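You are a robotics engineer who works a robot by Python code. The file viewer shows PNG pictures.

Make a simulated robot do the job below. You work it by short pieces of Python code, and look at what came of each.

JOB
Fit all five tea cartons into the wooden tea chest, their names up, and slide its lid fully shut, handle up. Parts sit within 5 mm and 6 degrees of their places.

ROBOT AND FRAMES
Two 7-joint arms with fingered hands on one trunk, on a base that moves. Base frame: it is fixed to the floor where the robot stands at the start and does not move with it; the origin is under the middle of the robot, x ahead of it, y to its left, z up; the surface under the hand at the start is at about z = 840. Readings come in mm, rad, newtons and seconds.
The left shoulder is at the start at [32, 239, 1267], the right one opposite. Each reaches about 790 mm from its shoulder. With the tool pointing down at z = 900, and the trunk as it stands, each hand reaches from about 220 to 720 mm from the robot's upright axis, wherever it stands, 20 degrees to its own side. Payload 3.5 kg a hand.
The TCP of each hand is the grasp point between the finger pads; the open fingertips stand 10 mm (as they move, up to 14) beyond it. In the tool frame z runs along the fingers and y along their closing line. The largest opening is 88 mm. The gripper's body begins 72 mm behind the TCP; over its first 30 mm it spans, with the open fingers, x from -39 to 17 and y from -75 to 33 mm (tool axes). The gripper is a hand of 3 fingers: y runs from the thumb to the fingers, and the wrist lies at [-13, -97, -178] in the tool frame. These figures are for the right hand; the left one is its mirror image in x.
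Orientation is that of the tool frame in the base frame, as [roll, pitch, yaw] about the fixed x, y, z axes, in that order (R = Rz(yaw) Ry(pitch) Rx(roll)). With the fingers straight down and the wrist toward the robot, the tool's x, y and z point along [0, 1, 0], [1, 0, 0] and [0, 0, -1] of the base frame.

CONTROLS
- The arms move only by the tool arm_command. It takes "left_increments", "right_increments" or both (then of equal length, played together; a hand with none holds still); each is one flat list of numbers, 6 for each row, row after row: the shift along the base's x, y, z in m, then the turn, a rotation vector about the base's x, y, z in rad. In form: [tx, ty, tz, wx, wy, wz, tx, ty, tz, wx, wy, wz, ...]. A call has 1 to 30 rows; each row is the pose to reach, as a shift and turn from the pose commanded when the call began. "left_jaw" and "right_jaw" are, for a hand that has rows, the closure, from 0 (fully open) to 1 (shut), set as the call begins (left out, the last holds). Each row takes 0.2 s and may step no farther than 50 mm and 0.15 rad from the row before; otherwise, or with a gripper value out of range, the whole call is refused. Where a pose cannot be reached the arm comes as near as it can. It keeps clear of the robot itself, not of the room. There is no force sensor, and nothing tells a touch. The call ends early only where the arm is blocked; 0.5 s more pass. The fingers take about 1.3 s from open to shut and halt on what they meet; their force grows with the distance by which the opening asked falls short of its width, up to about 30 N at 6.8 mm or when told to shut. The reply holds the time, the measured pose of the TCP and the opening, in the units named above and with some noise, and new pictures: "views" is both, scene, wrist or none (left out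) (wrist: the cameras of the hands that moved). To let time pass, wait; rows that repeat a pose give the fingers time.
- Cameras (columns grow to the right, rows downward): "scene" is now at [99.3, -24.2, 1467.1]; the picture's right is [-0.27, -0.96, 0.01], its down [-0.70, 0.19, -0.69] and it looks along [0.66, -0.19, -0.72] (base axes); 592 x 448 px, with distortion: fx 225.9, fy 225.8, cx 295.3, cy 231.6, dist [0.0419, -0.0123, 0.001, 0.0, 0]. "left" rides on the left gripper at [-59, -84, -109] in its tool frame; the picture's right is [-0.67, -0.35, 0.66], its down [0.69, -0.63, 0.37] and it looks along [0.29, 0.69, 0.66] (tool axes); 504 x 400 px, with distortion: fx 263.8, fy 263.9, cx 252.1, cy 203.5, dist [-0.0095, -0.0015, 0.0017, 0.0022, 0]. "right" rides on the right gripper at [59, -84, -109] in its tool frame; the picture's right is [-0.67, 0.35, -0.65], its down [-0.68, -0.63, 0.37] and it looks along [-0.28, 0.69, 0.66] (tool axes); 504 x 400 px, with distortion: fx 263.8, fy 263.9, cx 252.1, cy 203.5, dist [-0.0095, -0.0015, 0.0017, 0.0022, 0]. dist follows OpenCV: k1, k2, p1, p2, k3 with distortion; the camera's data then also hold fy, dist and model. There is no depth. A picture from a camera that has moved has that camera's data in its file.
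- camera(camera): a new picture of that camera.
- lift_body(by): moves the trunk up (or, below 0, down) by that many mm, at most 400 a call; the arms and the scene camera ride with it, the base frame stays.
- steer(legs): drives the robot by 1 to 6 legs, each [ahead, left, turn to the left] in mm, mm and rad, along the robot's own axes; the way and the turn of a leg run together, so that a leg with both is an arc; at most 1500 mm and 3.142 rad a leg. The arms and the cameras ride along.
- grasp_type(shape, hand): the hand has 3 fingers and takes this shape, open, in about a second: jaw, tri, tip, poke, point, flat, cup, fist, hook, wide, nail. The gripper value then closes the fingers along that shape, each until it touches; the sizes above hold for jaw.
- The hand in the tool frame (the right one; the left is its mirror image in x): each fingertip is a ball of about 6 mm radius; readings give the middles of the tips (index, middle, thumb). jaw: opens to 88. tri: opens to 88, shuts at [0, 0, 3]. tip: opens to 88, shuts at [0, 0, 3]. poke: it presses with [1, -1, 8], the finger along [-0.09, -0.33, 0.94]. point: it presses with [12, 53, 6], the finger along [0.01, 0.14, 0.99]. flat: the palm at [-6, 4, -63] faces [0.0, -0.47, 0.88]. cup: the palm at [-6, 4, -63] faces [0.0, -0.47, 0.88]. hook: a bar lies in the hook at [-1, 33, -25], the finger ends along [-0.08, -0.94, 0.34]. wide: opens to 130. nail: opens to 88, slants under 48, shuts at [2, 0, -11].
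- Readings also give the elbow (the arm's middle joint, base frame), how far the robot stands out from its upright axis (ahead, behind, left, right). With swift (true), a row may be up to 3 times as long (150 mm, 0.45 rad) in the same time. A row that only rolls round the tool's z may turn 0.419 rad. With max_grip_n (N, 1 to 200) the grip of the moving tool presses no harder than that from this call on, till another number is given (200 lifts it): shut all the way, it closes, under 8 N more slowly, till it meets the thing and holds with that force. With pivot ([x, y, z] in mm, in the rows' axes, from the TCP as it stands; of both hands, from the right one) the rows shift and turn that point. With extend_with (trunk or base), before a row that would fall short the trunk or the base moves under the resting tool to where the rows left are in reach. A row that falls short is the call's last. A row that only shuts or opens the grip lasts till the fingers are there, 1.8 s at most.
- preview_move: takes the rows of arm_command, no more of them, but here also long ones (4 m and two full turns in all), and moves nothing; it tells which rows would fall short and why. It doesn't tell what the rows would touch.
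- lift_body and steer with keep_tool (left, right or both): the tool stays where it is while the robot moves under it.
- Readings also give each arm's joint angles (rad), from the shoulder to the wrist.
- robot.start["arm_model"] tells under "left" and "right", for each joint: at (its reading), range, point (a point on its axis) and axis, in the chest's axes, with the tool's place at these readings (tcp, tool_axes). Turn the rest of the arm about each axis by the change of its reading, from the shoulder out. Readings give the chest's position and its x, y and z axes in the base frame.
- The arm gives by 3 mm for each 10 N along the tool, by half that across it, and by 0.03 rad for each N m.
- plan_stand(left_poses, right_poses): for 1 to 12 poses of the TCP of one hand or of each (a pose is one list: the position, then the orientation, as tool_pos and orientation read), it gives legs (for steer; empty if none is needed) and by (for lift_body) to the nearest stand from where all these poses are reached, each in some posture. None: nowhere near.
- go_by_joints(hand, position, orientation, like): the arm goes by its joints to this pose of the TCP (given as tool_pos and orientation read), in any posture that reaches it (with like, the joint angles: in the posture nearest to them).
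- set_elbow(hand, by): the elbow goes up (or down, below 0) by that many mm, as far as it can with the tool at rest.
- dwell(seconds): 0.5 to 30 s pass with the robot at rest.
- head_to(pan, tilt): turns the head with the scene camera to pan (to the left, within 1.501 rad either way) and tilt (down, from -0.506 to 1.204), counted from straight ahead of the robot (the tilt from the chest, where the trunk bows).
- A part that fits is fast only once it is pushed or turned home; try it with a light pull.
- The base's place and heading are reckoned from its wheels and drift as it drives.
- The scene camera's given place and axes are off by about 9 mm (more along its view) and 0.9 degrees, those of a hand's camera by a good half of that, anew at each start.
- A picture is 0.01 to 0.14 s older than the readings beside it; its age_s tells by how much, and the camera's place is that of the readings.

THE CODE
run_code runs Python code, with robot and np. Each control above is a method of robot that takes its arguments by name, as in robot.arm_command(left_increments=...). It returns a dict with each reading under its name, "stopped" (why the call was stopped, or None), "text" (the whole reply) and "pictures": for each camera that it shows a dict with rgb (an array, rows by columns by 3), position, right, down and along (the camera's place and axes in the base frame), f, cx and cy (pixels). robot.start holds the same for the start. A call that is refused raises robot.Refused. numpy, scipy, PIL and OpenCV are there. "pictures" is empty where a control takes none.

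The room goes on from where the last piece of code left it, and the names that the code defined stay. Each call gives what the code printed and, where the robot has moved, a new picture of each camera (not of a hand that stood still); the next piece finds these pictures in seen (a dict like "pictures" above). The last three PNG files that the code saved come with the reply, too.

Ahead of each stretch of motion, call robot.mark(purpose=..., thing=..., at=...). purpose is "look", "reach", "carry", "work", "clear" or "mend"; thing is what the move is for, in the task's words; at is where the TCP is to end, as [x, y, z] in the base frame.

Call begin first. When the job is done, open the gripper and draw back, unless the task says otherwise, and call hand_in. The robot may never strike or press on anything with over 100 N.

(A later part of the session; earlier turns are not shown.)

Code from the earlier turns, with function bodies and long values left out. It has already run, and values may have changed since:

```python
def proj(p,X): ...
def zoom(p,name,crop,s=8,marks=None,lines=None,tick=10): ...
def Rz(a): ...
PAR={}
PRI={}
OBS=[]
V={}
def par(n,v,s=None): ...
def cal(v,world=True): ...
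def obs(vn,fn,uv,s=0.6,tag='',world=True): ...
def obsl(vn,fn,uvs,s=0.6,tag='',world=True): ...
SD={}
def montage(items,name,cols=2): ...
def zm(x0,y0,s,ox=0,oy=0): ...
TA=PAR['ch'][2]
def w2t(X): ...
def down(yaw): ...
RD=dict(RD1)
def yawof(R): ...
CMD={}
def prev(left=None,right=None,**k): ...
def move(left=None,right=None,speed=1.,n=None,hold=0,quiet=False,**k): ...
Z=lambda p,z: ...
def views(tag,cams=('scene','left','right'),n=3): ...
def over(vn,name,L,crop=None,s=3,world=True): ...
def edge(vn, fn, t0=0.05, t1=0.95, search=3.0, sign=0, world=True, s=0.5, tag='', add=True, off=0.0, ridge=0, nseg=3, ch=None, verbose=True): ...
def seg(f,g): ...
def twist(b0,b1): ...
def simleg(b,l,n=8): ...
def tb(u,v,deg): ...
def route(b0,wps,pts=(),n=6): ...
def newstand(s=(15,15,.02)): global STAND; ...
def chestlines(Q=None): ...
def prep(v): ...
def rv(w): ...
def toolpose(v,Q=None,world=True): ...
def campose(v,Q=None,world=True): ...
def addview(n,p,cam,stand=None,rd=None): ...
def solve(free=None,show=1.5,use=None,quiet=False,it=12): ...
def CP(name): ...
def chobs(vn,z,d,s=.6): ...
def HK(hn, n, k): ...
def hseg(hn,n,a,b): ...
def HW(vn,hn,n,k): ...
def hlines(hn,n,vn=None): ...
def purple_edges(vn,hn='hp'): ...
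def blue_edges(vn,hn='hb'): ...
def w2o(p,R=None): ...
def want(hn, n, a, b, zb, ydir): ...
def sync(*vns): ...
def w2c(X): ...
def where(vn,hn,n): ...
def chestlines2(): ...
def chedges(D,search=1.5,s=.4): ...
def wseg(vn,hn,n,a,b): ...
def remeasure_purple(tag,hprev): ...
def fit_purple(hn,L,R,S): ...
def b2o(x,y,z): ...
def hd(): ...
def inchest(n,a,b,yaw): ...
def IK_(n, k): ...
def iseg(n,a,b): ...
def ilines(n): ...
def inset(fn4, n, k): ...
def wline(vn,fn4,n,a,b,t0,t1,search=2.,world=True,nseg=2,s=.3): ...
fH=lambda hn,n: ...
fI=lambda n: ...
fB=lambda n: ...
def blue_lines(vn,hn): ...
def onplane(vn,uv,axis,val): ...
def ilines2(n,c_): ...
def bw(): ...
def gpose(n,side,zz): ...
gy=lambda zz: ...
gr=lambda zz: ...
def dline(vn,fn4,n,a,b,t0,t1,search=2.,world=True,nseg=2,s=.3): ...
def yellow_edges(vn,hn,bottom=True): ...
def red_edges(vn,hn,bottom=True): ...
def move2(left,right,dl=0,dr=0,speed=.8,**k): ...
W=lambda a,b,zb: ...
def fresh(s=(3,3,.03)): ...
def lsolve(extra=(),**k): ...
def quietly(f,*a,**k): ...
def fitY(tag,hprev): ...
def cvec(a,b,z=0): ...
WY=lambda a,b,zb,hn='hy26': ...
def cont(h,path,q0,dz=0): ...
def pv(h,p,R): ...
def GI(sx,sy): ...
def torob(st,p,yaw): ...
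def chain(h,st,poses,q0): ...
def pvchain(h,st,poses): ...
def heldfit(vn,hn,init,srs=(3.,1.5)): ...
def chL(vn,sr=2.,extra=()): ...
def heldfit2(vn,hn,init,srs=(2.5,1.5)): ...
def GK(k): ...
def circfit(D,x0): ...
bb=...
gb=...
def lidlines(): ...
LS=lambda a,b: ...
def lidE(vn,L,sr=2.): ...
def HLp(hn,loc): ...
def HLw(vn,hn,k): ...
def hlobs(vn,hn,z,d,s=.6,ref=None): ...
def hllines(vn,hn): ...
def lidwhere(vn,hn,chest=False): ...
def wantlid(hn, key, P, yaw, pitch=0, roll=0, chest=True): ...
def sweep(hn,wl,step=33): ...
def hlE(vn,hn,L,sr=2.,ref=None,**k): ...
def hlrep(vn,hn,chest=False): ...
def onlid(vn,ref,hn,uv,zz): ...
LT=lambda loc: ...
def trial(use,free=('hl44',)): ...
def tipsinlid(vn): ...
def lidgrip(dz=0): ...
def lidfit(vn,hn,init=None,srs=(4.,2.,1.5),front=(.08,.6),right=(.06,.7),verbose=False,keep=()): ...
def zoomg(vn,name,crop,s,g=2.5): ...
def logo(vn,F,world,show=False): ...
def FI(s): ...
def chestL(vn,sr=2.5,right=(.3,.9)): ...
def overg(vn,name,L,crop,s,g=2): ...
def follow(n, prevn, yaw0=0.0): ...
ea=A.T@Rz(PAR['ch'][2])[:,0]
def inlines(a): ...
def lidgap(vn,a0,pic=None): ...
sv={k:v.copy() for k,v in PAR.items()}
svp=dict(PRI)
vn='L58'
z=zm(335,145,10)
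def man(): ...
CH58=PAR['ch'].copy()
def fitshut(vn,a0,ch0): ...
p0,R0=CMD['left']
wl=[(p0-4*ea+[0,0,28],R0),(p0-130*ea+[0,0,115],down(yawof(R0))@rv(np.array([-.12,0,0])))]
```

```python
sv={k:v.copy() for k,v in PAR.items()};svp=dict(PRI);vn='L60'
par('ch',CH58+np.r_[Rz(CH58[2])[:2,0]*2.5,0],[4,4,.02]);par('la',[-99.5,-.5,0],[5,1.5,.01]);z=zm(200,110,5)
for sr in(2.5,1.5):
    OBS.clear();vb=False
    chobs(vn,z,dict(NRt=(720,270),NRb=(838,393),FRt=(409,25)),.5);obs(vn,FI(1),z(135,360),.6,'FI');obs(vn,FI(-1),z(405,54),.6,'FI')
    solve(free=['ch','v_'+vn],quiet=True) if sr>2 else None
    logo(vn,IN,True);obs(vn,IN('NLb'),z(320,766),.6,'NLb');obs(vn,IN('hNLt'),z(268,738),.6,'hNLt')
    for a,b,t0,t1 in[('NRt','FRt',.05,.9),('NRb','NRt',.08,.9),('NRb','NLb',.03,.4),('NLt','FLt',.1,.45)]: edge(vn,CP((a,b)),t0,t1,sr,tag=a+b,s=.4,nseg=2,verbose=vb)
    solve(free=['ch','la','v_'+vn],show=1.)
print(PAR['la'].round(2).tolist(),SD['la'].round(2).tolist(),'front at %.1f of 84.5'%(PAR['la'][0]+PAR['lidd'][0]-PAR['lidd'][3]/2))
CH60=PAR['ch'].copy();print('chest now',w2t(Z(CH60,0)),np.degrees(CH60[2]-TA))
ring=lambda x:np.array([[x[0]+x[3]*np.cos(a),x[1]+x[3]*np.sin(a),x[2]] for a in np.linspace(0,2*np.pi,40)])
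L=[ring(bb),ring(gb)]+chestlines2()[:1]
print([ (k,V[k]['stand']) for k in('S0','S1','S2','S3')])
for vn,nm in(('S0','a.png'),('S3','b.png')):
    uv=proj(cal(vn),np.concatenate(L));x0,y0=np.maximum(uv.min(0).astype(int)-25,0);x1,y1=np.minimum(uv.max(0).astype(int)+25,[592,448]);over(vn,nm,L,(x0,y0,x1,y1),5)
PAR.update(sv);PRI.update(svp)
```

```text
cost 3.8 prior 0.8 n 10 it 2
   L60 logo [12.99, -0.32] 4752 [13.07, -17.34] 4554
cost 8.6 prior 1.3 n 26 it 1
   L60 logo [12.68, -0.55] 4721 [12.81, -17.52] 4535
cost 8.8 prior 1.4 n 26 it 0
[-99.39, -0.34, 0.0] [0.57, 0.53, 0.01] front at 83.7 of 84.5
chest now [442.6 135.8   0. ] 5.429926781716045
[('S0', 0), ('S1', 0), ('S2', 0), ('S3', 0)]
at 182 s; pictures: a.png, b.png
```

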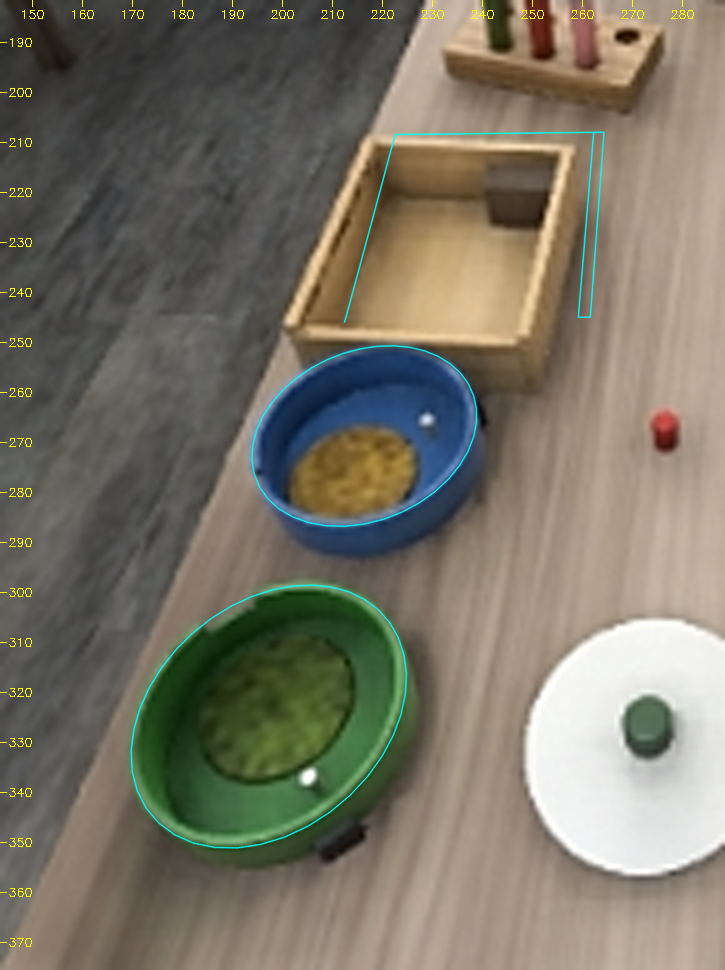

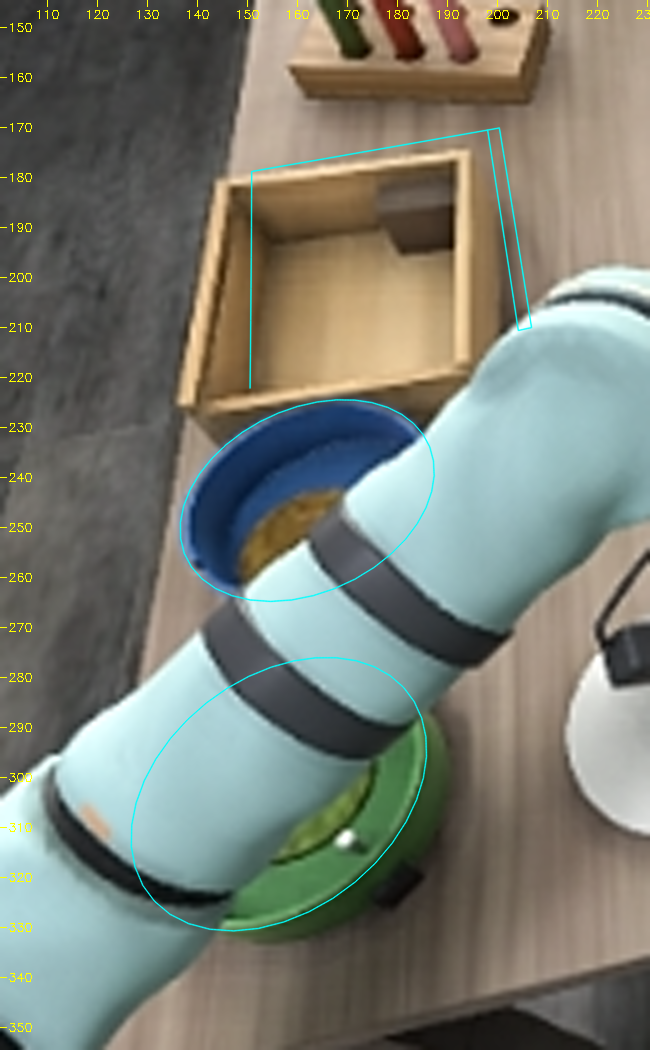

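Request:
hand_in()

```text
Handed in.
```

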